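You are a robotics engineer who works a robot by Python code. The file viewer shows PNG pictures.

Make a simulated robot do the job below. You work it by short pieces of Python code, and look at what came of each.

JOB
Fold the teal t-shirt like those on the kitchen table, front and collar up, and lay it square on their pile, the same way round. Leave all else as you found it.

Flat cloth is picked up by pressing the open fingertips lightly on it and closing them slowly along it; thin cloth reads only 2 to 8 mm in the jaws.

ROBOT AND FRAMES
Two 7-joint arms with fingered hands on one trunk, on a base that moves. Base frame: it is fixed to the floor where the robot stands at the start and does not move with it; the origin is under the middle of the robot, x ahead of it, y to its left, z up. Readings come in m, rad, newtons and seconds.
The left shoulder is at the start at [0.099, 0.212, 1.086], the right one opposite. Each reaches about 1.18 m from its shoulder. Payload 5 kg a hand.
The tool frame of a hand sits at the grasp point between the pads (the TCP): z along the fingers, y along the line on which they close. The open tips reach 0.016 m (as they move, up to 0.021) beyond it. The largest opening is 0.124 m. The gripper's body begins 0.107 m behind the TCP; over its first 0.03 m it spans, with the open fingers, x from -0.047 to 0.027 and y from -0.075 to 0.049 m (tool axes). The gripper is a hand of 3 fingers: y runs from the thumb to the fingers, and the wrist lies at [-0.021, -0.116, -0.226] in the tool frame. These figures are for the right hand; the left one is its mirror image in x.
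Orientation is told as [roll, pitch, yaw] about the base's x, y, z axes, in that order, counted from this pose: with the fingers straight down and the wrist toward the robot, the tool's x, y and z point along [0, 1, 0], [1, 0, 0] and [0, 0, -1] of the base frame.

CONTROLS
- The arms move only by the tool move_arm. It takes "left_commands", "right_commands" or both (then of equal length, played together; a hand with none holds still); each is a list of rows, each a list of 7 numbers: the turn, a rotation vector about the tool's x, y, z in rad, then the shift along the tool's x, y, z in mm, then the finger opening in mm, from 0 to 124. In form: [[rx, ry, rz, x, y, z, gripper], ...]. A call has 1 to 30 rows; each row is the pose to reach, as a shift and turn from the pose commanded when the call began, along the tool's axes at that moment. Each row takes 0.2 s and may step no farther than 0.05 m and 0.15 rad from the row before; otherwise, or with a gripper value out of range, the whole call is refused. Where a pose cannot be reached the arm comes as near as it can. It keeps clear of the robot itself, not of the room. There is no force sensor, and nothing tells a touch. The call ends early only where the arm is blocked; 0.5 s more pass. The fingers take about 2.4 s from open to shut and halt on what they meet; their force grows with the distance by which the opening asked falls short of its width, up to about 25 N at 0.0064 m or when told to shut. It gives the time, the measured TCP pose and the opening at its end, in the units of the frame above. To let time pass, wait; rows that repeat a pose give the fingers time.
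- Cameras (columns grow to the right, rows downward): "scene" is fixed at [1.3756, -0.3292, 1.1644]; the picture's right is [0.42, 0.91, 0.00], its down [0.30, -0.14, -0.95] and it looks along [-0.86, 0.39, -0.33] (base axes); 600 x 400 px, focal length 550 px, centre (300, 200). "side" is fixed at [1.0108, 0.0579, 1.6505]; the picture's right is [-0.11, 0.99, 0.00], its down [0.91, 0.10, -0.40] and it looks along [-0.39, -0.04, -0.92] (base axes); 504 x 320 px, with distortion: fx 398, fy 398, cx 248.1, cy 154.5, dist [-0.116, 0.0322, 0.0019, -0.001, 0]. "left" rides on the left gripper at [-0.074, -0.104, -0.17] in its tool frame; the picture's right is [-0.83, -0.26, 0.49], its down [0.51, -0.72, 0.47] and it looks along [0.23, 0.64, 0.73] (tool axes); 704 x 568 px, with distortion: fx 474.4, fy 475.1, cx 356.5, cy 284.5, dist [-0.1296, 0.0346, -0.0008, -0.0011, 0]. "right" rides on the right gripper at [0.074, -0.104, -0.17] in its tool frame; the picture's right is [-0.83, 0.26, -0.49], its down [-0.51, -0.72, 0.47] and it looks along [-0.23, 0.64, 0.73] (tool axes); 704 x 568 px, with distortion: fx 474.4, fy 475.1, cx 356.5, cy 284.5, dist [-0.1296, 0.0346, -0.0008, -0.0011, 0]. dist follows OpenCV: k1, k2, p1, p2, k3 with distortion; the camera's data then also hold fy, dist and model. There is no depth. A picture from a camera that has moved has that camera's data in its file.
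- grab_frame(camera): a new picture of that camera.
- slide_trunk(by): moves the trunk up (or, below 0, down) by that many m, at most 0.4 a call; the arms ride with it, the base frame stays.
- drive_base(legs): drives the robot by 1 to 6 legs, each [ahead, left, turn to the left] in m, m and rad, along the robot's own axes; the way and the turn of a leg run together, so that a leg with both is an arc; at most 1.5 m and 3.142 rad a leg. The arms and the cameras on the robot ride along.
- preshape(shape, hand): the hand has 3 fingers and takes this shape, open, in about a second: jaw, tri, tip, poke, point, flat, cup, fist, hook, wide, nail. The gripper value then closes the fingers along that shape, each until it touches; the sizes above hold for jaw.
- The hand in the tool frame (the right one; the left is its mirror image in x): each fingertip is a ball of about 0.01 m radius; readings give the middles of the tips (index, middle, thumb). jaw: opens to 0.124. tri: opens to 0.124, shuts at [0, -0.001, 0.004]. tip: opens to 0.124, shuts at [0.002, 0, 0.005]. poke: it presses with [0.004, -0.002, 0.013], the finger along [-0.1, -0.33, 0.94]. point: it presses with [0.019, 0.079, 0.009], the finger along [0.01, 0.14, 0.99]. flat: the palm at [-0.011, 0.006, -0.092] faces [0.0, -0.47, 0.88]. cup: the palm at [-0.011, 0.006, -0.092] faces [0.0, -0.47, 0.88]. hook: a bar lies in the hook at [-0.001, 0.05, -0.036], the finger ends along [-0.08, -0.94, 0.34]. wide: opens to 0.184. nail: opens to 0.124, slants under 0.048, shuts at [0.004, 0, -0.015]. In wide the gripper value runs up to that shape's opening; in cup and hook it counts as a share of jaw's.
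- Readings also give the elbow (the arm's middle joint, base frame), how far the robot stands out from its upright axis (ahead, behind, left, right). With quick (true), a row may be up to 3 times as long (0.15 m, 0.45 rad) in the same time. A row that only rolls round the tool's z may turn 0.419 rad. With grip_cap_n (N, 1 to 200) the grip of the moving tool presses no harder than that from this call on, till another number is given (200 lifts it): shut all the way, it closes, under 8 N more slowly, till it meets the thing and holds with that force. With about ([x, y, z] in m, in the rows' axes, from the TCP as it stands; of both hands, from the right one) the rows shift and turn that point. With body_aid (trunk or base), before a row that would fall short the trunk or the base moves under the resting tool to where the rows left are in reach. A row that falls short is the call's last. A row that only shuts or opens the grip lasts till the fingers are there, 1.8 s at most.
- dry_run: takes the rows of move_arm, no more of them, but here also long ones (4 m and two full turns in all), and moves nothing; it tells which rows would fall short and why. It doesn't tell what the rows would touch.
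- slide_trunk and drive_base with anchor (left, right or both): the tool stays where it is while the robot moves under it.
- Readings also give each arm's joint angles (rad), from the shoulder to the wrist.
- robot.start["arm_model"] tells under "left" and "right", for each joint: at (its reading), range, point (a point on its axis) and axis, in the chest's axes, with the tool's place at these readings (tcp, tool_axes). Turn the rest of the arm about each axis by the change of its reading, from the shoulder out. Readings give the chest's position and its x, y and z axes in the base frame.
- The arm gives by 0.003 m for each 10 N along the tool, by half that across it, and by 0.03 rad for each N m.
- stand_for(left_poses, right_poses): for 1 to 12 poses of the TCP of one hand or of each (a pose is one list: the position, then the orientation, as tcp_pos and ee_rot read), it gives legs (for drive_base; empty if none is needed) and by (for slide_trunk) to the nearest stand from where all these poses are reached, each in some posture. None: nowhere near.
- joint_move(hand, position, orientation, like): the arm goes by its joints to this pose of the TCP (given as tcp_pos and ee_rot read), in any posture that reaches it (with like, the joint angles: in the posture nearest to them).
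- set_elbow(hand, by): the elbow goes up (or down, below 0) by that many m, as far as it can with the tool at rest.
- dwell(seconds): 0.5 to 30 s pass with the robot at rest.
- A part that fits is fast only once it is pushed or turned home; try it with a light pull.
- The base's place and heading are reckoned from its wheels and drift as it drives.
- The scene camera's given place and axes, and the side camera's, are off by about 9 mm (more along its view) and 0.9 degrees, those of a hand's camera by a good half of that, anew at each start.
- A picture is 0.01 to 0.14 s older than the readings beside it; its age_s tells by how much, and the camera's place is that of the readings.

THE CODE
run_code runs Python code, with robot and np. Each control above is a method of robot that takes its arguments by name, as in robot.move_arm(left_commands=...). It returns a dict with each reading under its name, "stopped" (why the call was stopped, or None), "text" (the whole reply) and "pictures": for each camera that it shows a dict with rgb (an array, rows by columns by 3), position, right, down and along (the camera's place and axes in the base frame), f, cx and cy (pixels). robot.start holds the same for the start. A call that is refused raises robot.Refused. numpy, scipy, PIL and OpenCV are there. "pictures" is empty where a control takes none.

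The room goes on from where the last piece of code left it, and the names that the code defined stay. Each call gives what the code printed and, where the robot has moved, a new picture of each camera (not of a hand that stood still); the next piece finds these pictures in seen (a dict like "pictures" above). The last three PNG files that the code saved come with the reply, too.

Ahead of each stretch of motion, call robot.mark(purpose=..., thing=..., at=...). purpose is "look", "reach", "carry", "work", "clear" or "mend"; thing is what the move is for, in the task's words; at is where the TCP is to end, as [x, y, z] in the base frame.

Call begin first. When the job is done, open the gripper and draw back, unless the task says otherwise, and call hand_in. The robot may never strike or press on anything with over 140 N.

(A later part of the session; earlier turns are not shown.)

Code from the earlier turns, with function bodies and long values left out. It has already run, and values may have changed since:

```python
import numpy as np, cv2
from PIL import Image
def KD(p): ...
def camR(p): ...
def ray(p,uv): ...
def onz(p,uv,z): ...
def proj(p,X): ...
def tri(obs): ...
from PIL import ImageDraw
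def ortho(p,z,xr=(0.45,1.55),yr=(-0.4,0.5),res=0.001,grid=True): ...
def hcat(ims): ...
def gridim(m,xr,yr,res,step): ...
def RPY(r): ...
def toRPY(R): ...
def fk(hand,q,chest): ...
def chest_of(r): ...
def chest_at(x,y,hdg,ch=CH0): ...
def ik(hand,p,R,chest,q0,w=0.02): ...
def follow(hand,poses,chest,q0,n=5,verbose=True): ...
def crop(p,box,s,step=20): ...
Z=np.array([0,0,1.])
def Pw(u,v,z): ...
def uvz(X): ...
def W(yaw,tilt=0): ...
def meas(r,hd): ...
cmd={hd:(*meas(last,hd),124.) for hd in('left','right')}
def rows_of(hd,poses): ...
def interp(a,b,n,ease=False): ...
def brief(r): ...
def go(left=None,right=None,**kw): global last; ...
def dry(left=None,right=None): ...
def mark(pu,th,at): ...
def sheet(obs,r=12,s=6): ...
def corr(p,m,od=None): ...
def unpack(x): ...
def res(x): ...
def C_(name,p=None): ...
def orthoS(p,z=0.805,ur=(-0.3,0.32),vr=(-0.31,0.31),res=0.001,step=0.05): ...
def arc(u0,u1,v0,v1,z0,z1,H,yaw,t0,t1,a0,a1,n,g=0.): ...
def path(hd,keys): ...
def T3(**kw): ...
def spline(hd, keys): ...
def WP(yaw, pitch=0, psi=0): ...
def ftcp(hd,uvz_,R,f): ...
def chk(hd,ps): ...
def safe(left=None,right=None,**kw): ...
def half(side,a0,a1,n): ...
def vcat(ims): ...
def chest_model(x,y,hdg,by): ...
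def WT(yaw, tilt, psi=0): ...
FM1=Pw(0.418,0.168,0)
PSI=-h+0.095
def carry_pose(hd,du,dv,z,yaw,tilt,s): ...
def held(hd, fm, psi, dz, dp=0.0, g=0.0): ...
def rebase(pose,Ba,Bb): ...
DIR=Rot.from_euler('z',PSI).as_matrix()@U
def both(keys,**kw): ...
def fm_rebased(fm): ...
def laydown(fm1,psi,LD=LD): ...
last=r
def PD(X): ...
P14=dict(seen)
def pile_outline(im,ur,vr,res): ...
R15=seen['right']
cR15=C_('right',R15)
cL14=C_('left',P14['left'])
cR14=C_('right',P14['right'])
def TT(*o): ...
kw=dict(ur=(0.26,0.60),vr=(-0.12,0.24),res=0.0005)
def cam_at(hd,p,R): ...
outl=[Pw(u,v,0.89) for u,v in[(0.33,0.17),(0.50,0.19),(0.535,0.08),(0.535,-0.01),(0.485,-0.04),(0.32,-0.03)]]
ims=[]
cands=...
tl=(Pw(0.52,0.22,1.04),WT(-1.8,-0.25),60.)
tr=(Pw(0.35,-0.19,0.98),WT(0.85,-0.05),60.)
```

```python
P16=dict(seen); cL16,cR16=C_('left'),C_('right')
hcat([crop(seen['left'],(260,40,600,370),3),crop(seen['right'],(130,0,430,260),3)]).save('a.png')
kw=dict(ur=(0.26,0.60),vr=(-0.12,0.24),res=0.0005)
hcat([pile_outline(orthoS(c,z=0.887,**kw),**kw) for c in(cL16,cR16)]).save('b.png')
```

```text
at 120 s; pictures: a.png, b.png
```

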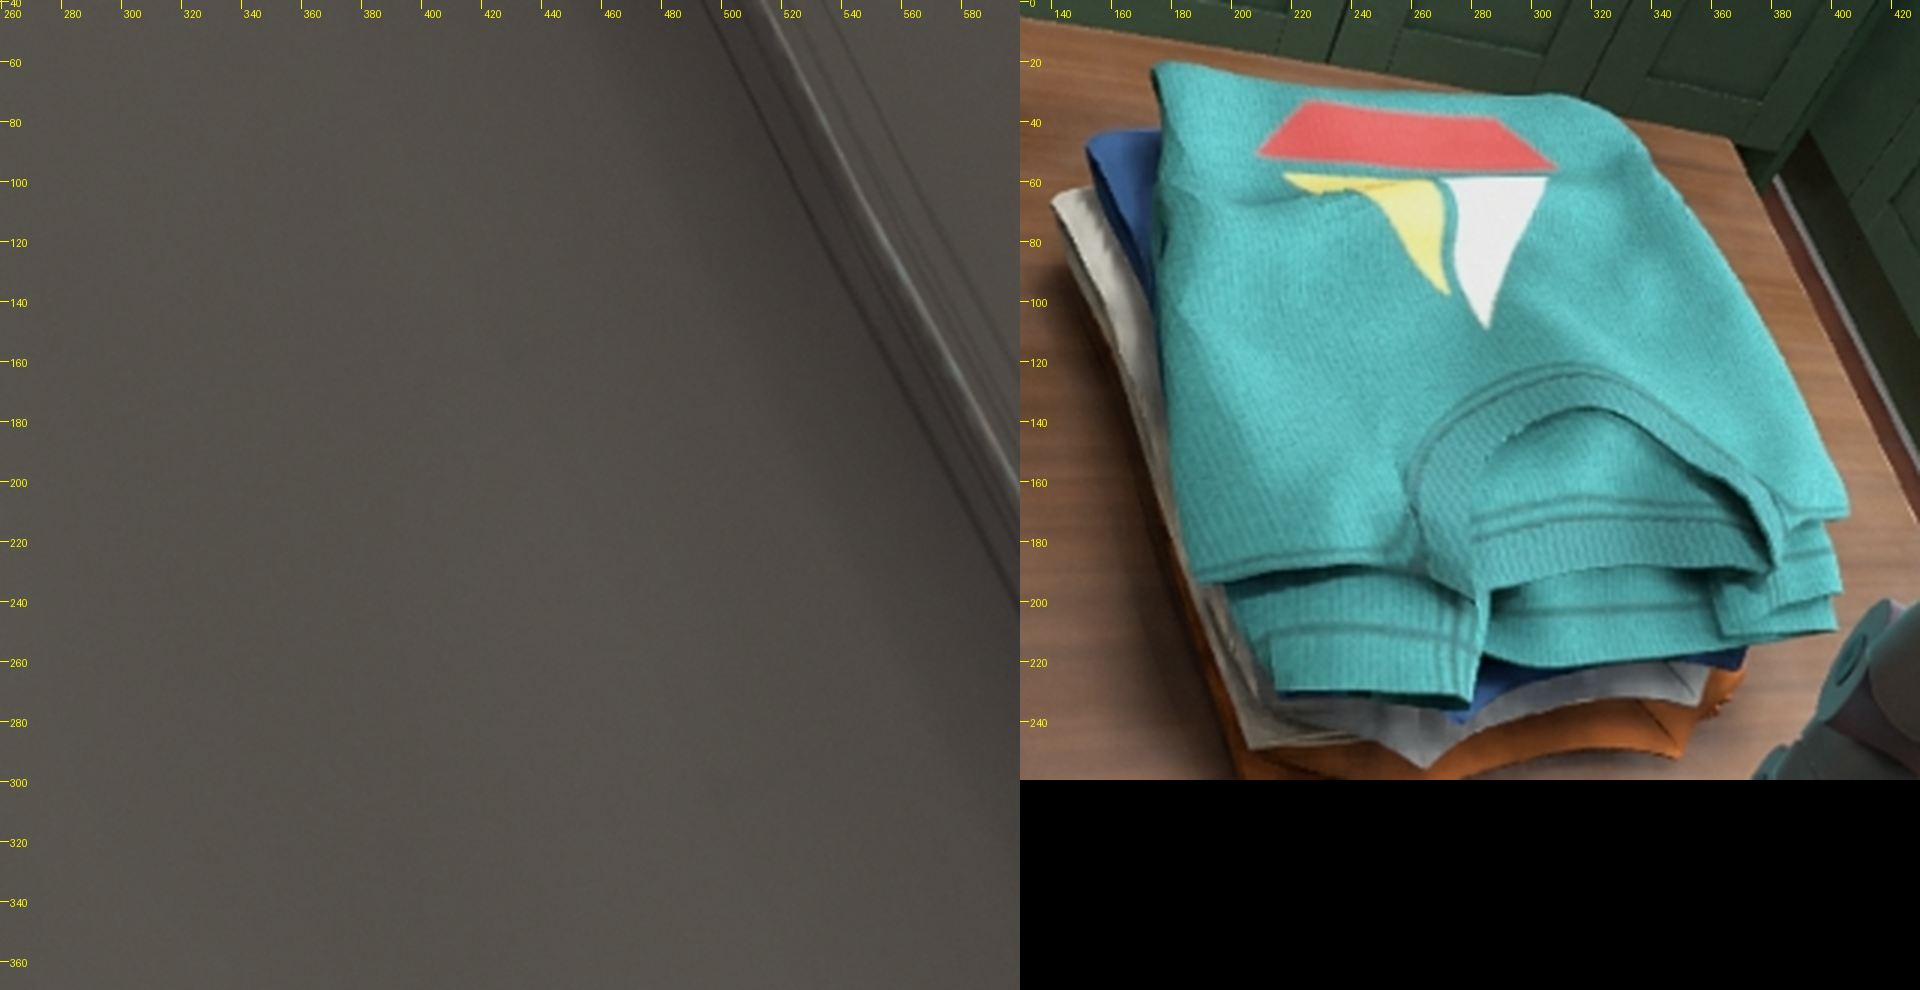

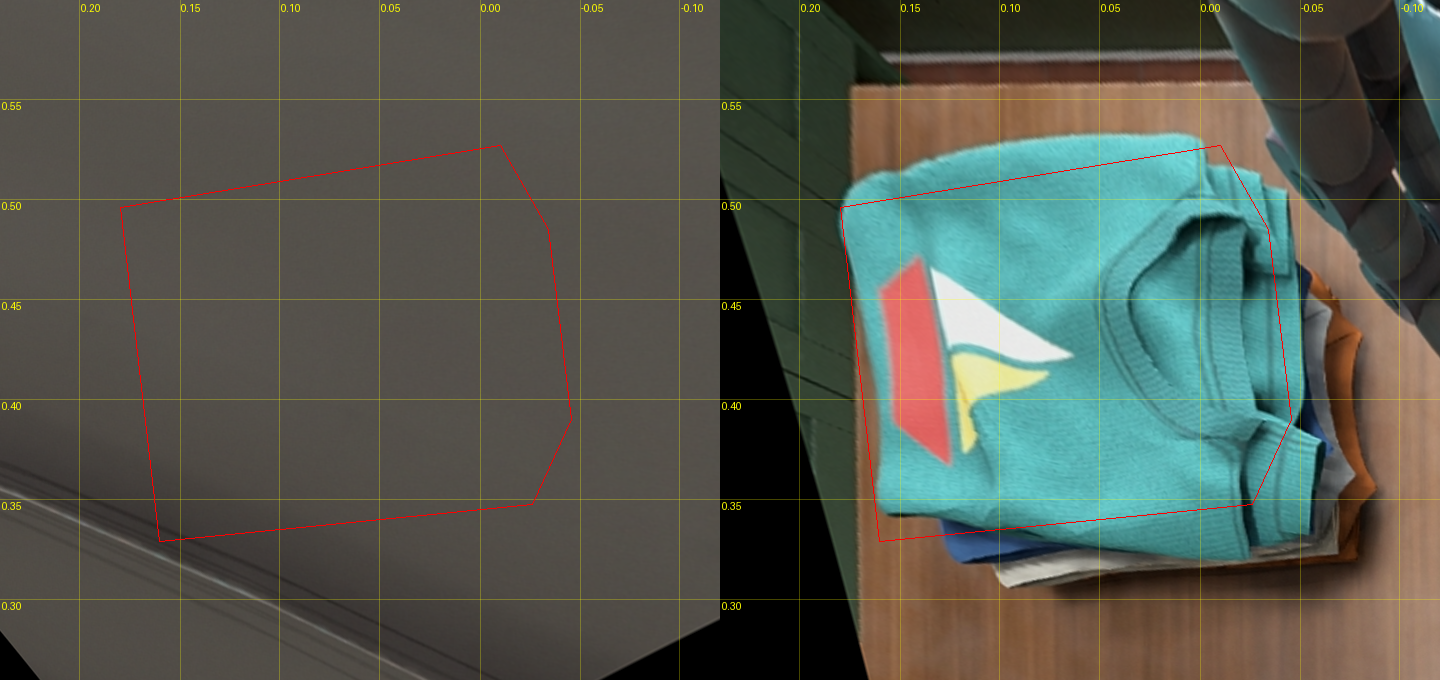

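```python
LT=np.cross(Z,DIR)
def Pp(d,l,z): return np.r_[(FM1+d*DIR+l*LT)[:2],z]
Rl=WT(PSI,0.02); Rt=WT(0.22,0.0)
pl=spline('left',[((Pp(0.05,0.0,0.95),WT(PSI-0.05,0.0),30),6),((Pp(0.064,-0.018,0.91),Rl,25),3),((Pp(0.064,-0.018,0.891),Rl,25),2)])
pl+=interp(pl[-1],(Pp(0.074,-0.018,0.891),Rl,45),4)
pl+=interp(pl[-1],(Pp(0.072,-0.016,0.915),Rl,45),2)
pl+=interp(pl[-1],(Pp(-0.02,0.03,0.985),WT(PSI-0.1,0.05),60),5,True)
pr=interp(cmd['right'],(Pp(0.2,-0.19,0.92),WT(0.4,0.0),12),17,True)
pr+=interp(pr[-1],(Pp(0.152,-0.15,0.884),Rt,0),5,True)
mark("work","folded teal t-shirt, smooth it on the pile",Pp(0.074,-0.018,0.891))
safe(pl,pr)
```

```text
t 125.8 stopped None
left uvz [0.4486 0.1926 0.9831] dev mm [ 2.4  2.2 -1.9] rot dev 0.004 grip 0.0591 elb [0.7955, 0.5338, 1.148] q [1.602, 0.777, -0.99, 1.183, 1.82, -1.419, -1.122]
   tips [[-0.0099, 0.0403, 0.0046], [0.0158, 0.0398, 0.0046], [-0.0001, -0.04, 0.0028]] z [0.9804 0.9804 0.9784]
right uvz [0.2835 0.0027 0.8834] dev mm [ 0.4  0.3 -0.6] rot dev 0.004 grip 0.0002 elb [0.8428, -0.3874, 1.192] q [1.843, 0.468, -1.733, 1.862, 0.75, -1.117, 1.25]
   tips [[0.0069, 0.0066, 0.0042], [-0.0152, 0.0043, 0.002], [-0.0011, -0.0048, 0.0015]] z [0.8792 0.8814 0.8819]
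chest [0.4084, 0.0295, 1.278] [0.3616, 0.0309, -0.052]
at 126 s; pictures: scene, right, left, side
```

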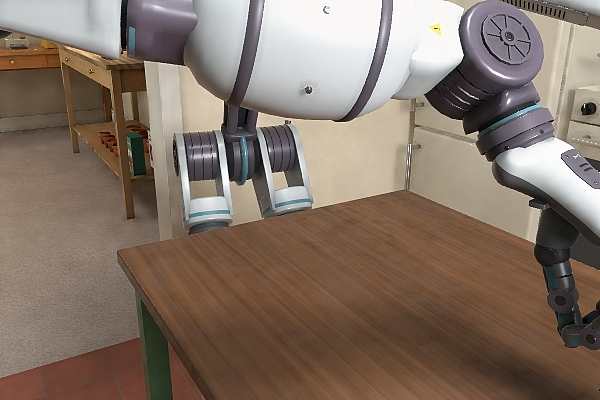

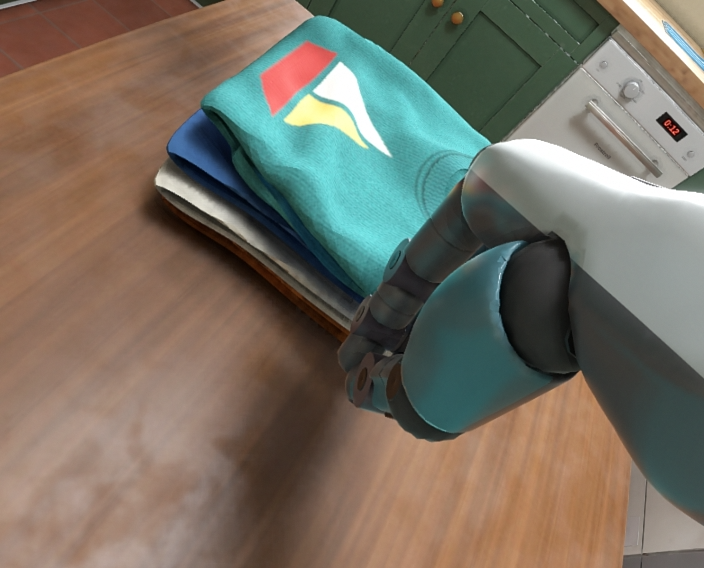

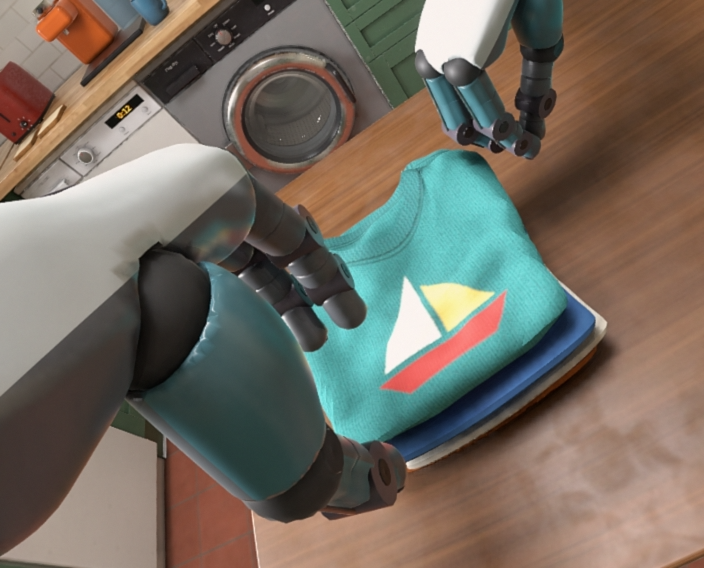

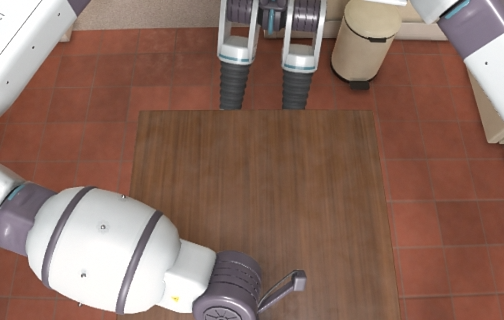

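```python
P17=dict(seen)
pr=path('right',[((Pp(0.155,-0.12,0.882),Rt,0),2),((Pp(0.155,-0.091,0.8785),Rt,0),5)])
mark("work","folded teal t-shirt, tuck the side in square",pr[-1][0])
safe(right=pr)
```

```text
t 127.6 stopped None
left uvz [0.4486 0.1926 0.9835] dev mm [ 2.4  2.2 -1.5] rot dev 0.004 grip 0.0591 elb [0.7958, 0.5372, 1.1487] q [1.606, 0.777, -0.988, 1.185, 1.819, -1.419, -1.121]
   tips [[-0.0099, 0.0403, 0.0046], [0.0158, 0.0398, 0.0046], [-0.0001, -0.04, 0.0028]] z [0.9808 0.9808 0.9788]
right uvz [0.3411 0.0047 0.878 ] dev mm [-1.  -0.5 -0.5] rot dev 0.004 grip 0.0002 elb [0.8548, -0.3641, 1.1916] q [1.847, 0.412, -1.719, 1.695, 0.812, -1.044, 1.15]
   tips [[0.0069, 0.0066, 0.0042], [-0.0152, 0.0043, 0.002], [-0.0011, -0.0048, 0.0015]] z [0.8738 0.876  0.8765]
chest [0.4086, 0.0298, 1.2756] [0.3616, 0.0309, -0.052]
at 128 s; pictures: scene, right, side
```

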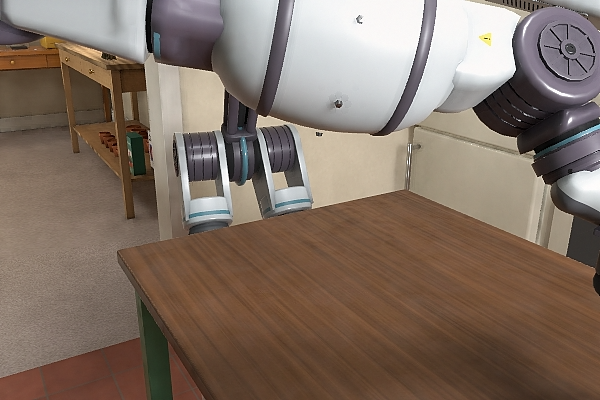

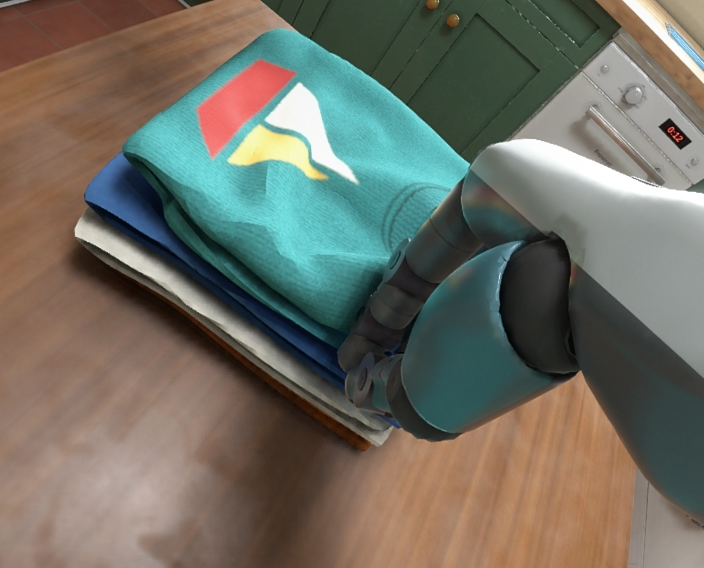

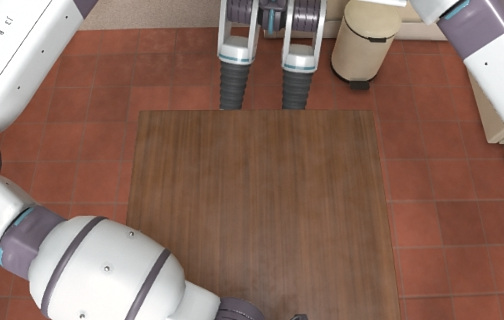

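```python
g=robot.grab_frame(camera='left'); L18=g['pictures']['left']
hcat([crop(P17['left'],(300,120,620,470),3),crop(L18,(300,120,620,470),3)]).save('a.png')
```

```text
at 128 s; pictures: a.png
```

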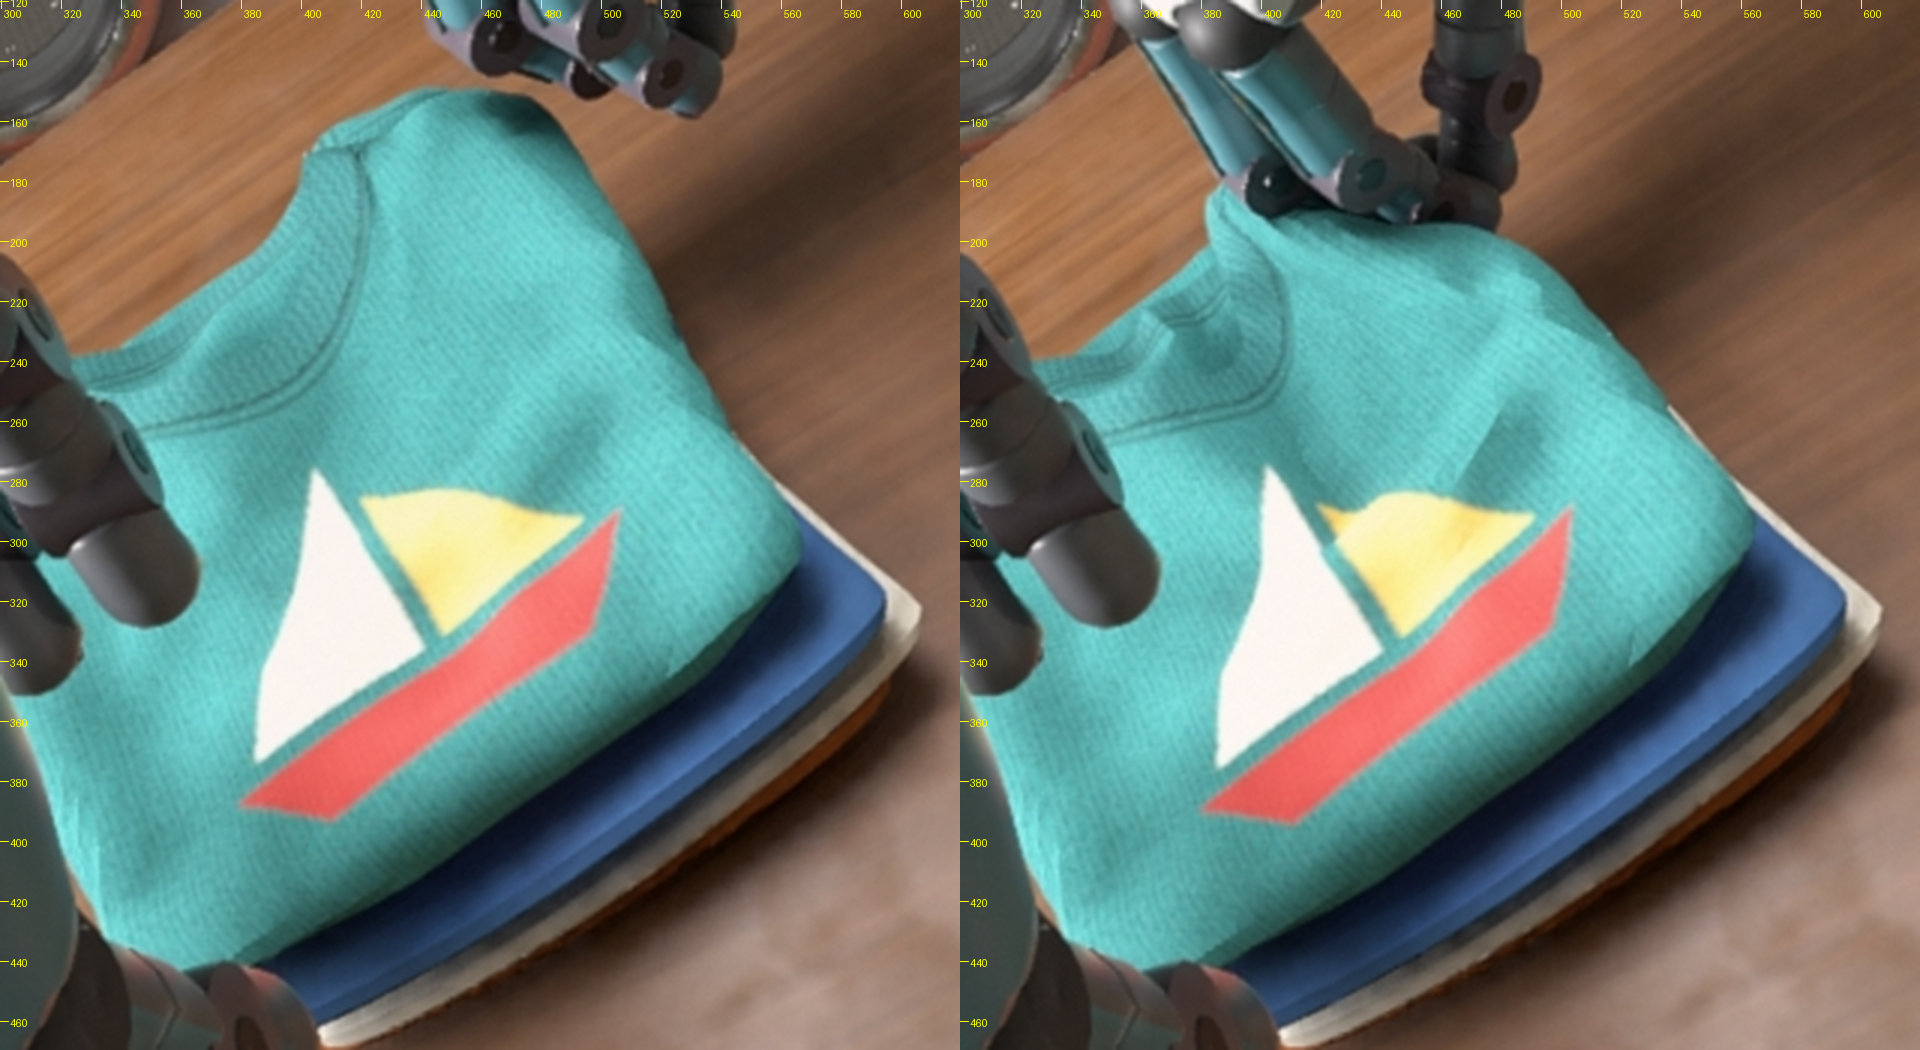

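```python
pr=spline('right',[((Pp(0.155,-0.125,0.879),Rt,0),3),((Pp(0.18,-0.17,0.905),WT(0.3,0),15),3),((Pw(0.28,-0.11,0.96),WT(0.6,-0.03),40),4),((Pw(0.35,-0.19,0.98),WT(0.85,-0.05),60.),4)])
mark("clear","folded teal t-shirt",pr[-1][0])
safe(right=pr)
g=robot.grab_frame(camera='left'); L19=g['pictures']['left']; g=robot.grab_frame(camera='right'); R19=g['pictures']['right']
cL19,cR19=C_('left',L19),C_('right',R19)
hcat([crop(L19,(300,120,620,470),3),crop(R19,(130,0,430,280),3)]).save('a.png')
hcat([pile_outline(orthoS(c,z=0.887,**kw),**kw) for c in(cL19,cR19)]).save('b.png')
```

```text
t 131.0 stopped None
left uvz [0.4486 0.1927 0.9836] dev mm [ 2.4  2.3 -1.4] rot dev 0.004 grip 0.0591 elb [0.7954, 0.5353, 1.1493] q [1.604, 0.777, -0.988, 1.185, 1.819, -1.419, -1.122]
   tips [[-0.0099, 0.0403, 0.0046], [0.0158, 0.0398, 0.0046], [-0.0001, -0.04, 0.0028]] z [0.9809 0.9809 0.9789]
right uvz [ 0.3512 -0.192   0.9782] dev mm [ 1.4 -1.8 -1.8] rot dev 0.003 grip 0.0563 elb [0.7821, -0.4948, 1.2602] q [1.986, 0.723, -1.674, 1.585, 1.667, -0.871, -0.187]
   tips [[0.009, 0.039, 0.0055], [-0.0152, 0.0392, 0.0052], [-0.0013, -0.0396, 0.0039]] z [0.9708 0.971  0.9763]
chest [0.4092, 0.0305, 1.2759] [0.3616, 0.0309, -0.052]
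at 131 s; pictures: scene, right, side, a.png, b.png
```

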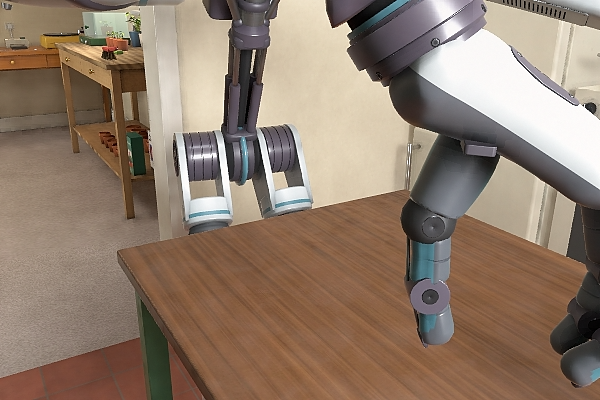

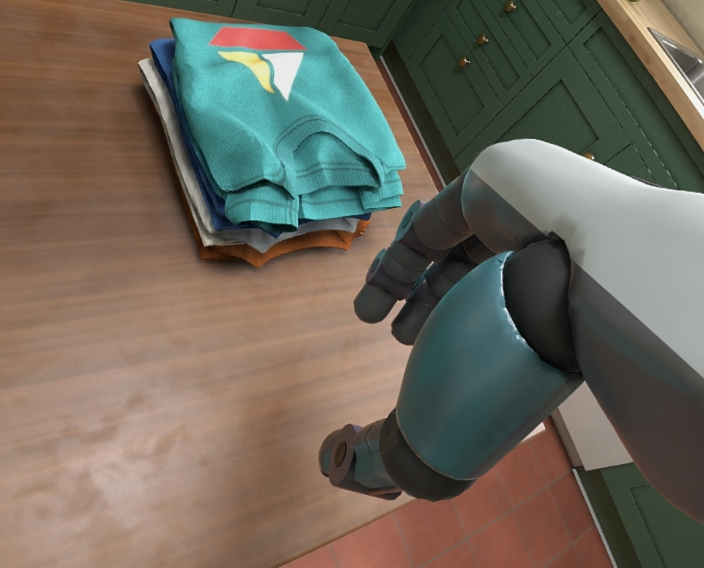

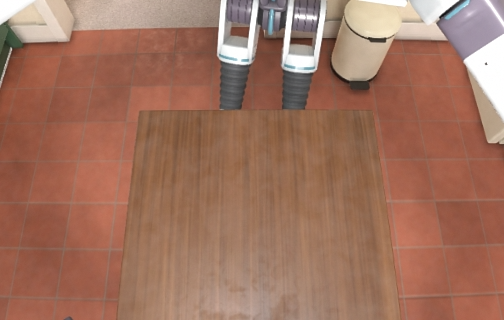

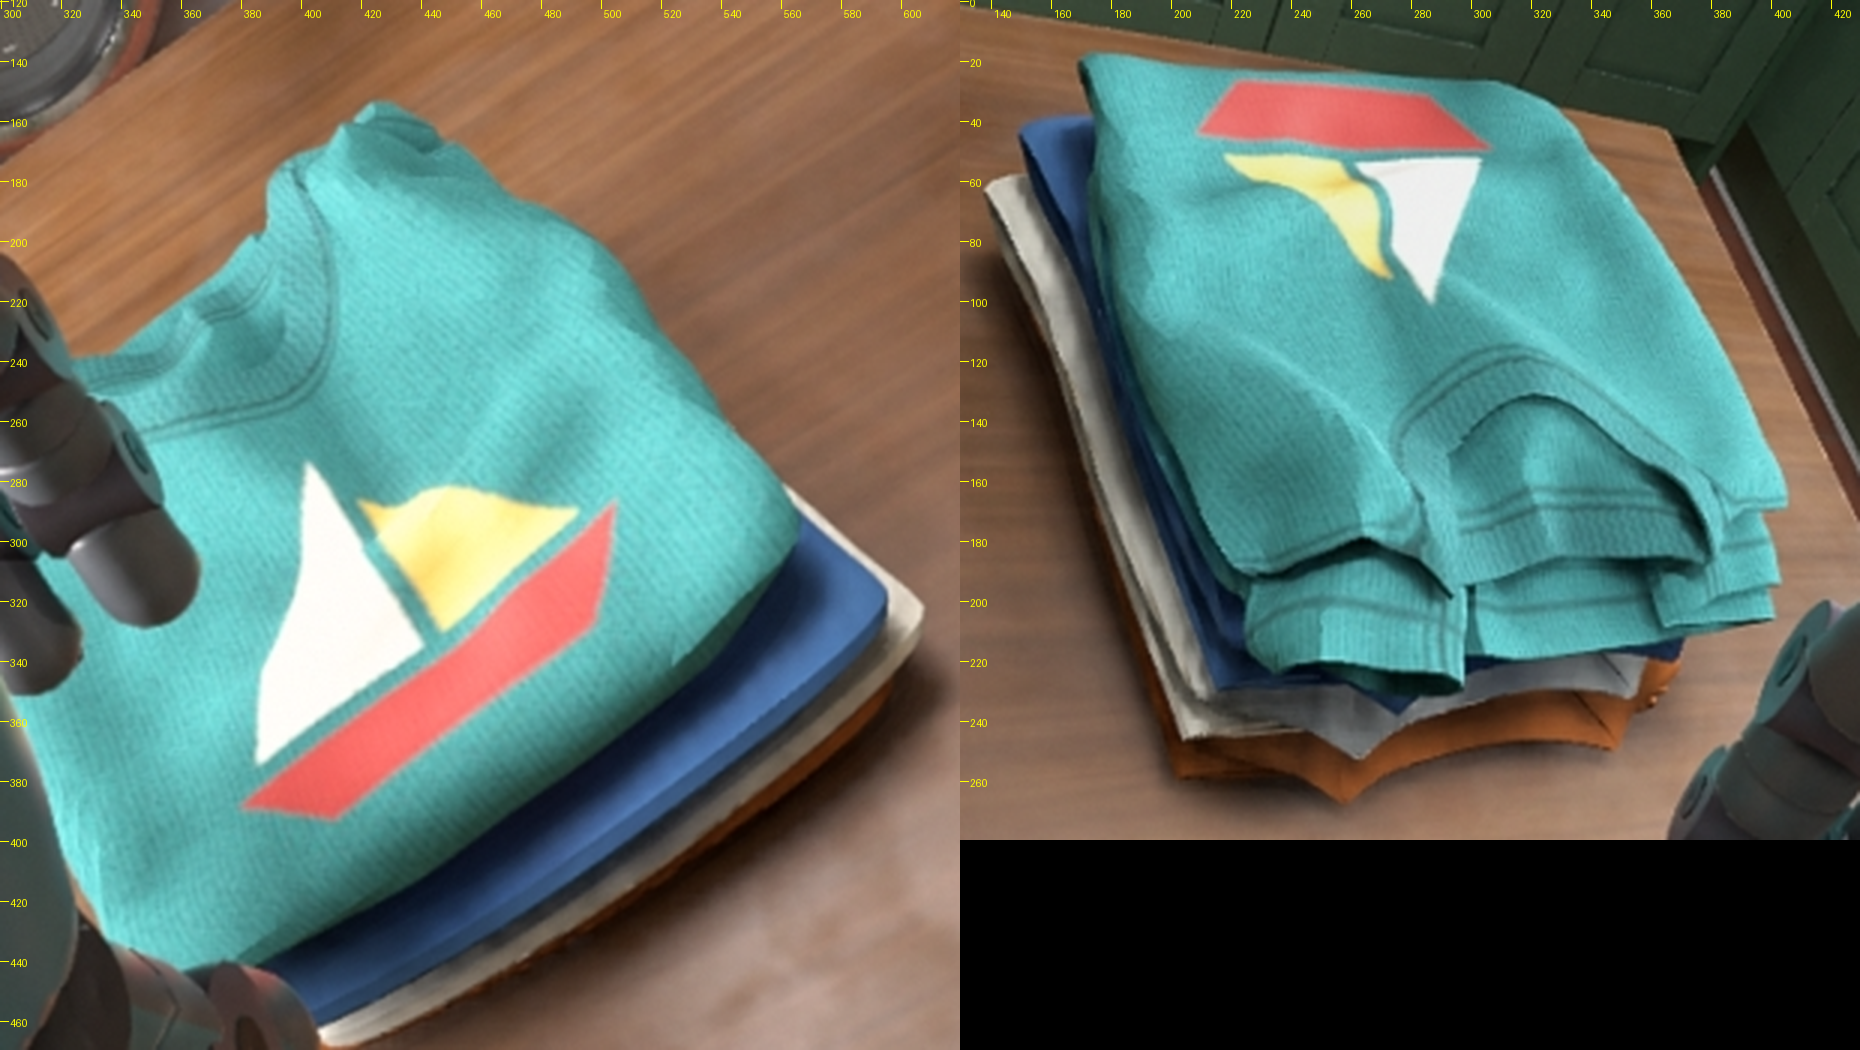

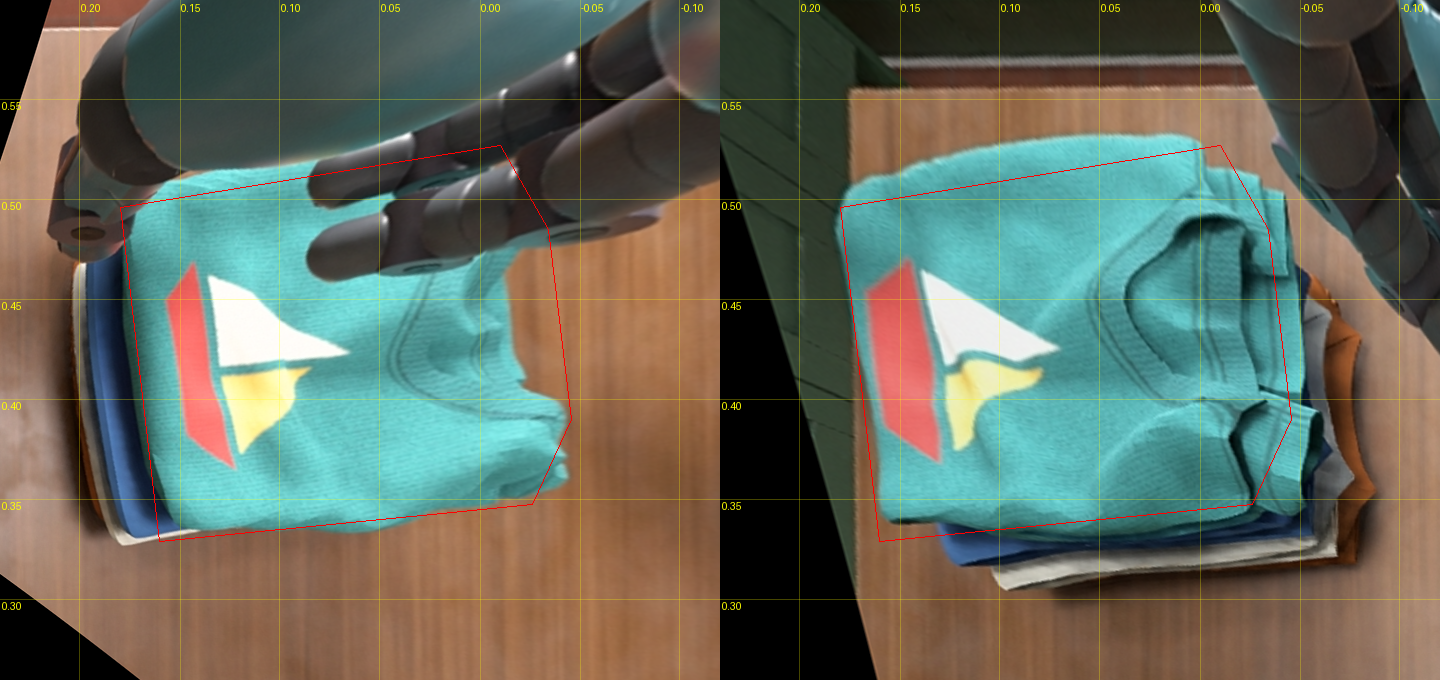

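```python
print('hump',TT((cR19,(264,179)),(cL19,(413,161))))
print('collar tip near',TT((cR19,(293,198)),(cL19,(397,173))))
print('shoulder near',TT((cR19,(224,190)),(cL19,(452,168))))
print('boat tip',TT((cR19,(287,101)),(cL19,(401,273))))
print('hull near',TT((cR19,(207,44)),(cL19,(504,286))),'far',TT((cR19,(307,49)),(cL19,(379,388))))
print('neck low',TT((cR19,(312,115)),(cL19,(380,258))))
print('fold near',TT((cR19,(170,21)),(cL19,(566,295))))
print('blue near',TT((cR19,(149,45)),(cL19,(595,322))))
for n,uv,z in[('far shoulder',(405,168),0.887),('far collar',(381,186),0.893),('far hem',(401,206),0.865),('near hem',(229,218),0.868),('far mid',(370,93),0.888),('far fold',(326,33),0.893)]: print(n,PD(uvz(onz(cR19,uv,z))))
```

```text
hump (array([ 0.1876, -0.0634,  0.9008]), [0.0002, 0.0002])
collar tip near (array([ 0.2008, -0.0448,  0.8927]), [0.0032, 0.0032])
shoulder near (array([ 0.1781, -0.0862,  0.8778]), [0.0016, 0.0016])
boat tip (array([ 0.101 , -0.0036,  0.8899]), [0.0003, 0.0003])
hull near (array([ 0.0379, -0.0563,  0.8911]), [0.0003, 0.0003]) far (array([0.0293, 0.0491, 0.8885]), [0.0005, 0.0005])
neck low (array([0.1229, 0.006 , 0.8963]), [0.0031, 0.0031])
fold near (array([ 0.0088, -0.081 ,  0.8887]), [0.0006, 0.0006])
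blue near (array([-0.    , -0.0907,  0.8544]), [0.0002, 0.0002])
far shoulder [0.1776 0.0942 0.887 ]
far collar [0.1986 0.0481 0.893 ]
far hem [0.2054 0.0886 0.865 ]
near hem [ 0.1969 -0.0843  0.868 ]
far mid [0.0844 0.1012 0.888 ]
far fold [0.0067 0.0809 0.893 ]
at 131 s; pictures: none, as the robot has not moved
```

```python
tl=(Pw(0.33,0.31,1.04),WT(-0.9,0.05),124.); tr=(Pw(0.28,-0.25,1.03),WT(0.75,0.0),124.)
mark("clear","folded teal t-shirt",tl[0])
safe(interp(cmd['left'],tl,9,True),interp(cmd['right'],tr,9,True))
```

```text
t 133.8 stopped None
left uvz [0.3327 0.314  1.0389] dev mm [ 2.3  4.2 -1.1] rot dev 0.001 grip 0.1168 elb [0.6064, 0.687, 1.2044] q [1.447, 1.292, -0.929, 1.799, 1.669, -1.045, -0.339]
   tips [[-0.009, 0.0714, 0.0043], [0.0164, 0.0724, 0.0053], [-0.0004, -0.072, 0.0023]] z [1.0381 1.0372 1.0331]
right uvz [ 0.2818 -0.2509  1.0289] dev mm [ 1.8 -0.7 -1.1] rot dev 0.005 grip 0.1183 elb [0.7049, -0.5659, 1.2817] q [2.059, 0.953, -1.681, 1.829, 1.611, -0.855, -0.04]
   tips [[0.0088, 0.0701, 0.0046], [-0.0165, 0.0709, 0.0057], [-0.0003, -0.0719, 0.0017]] z [1.0246 1.0235 1.0269]
chest [0.4093, 0.0303, 1.276] [0.3615, 0.0309, -0.052]
at 134 s; pictures: scene, right, left, side
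```

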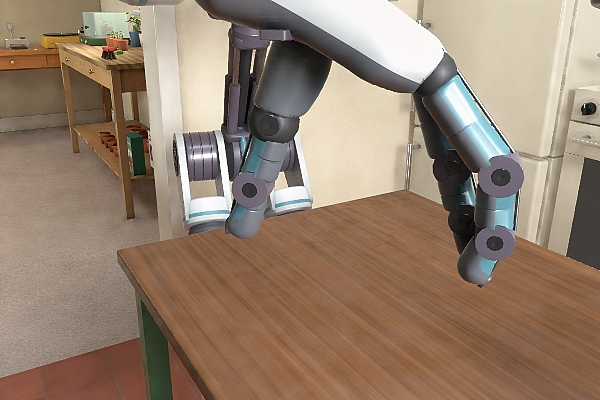

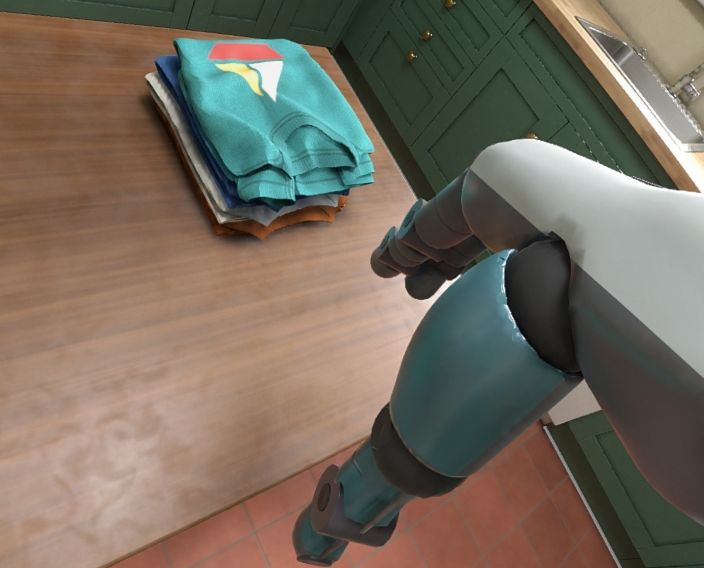

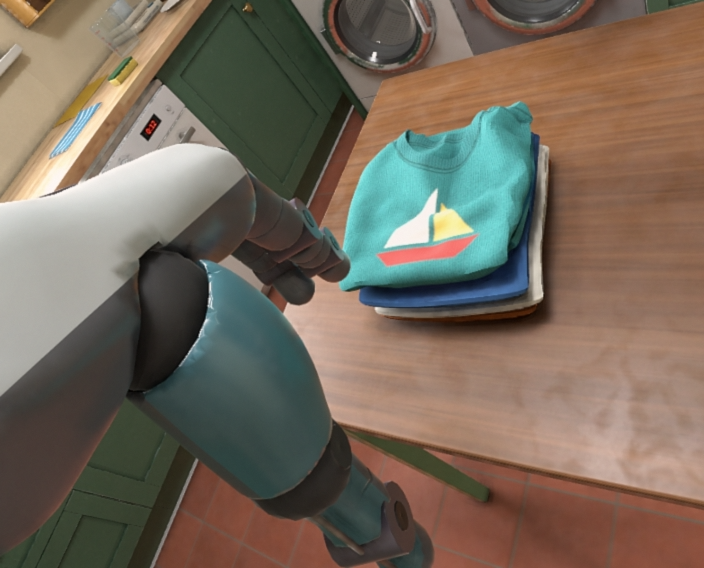

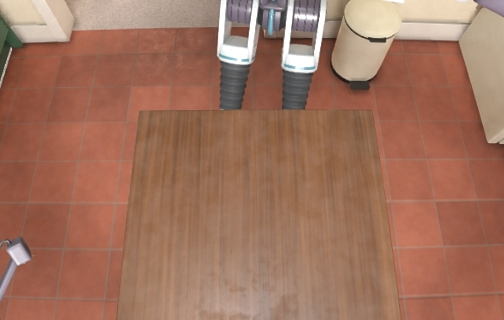

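Request:
hand_in()

```text
Handed in.
```

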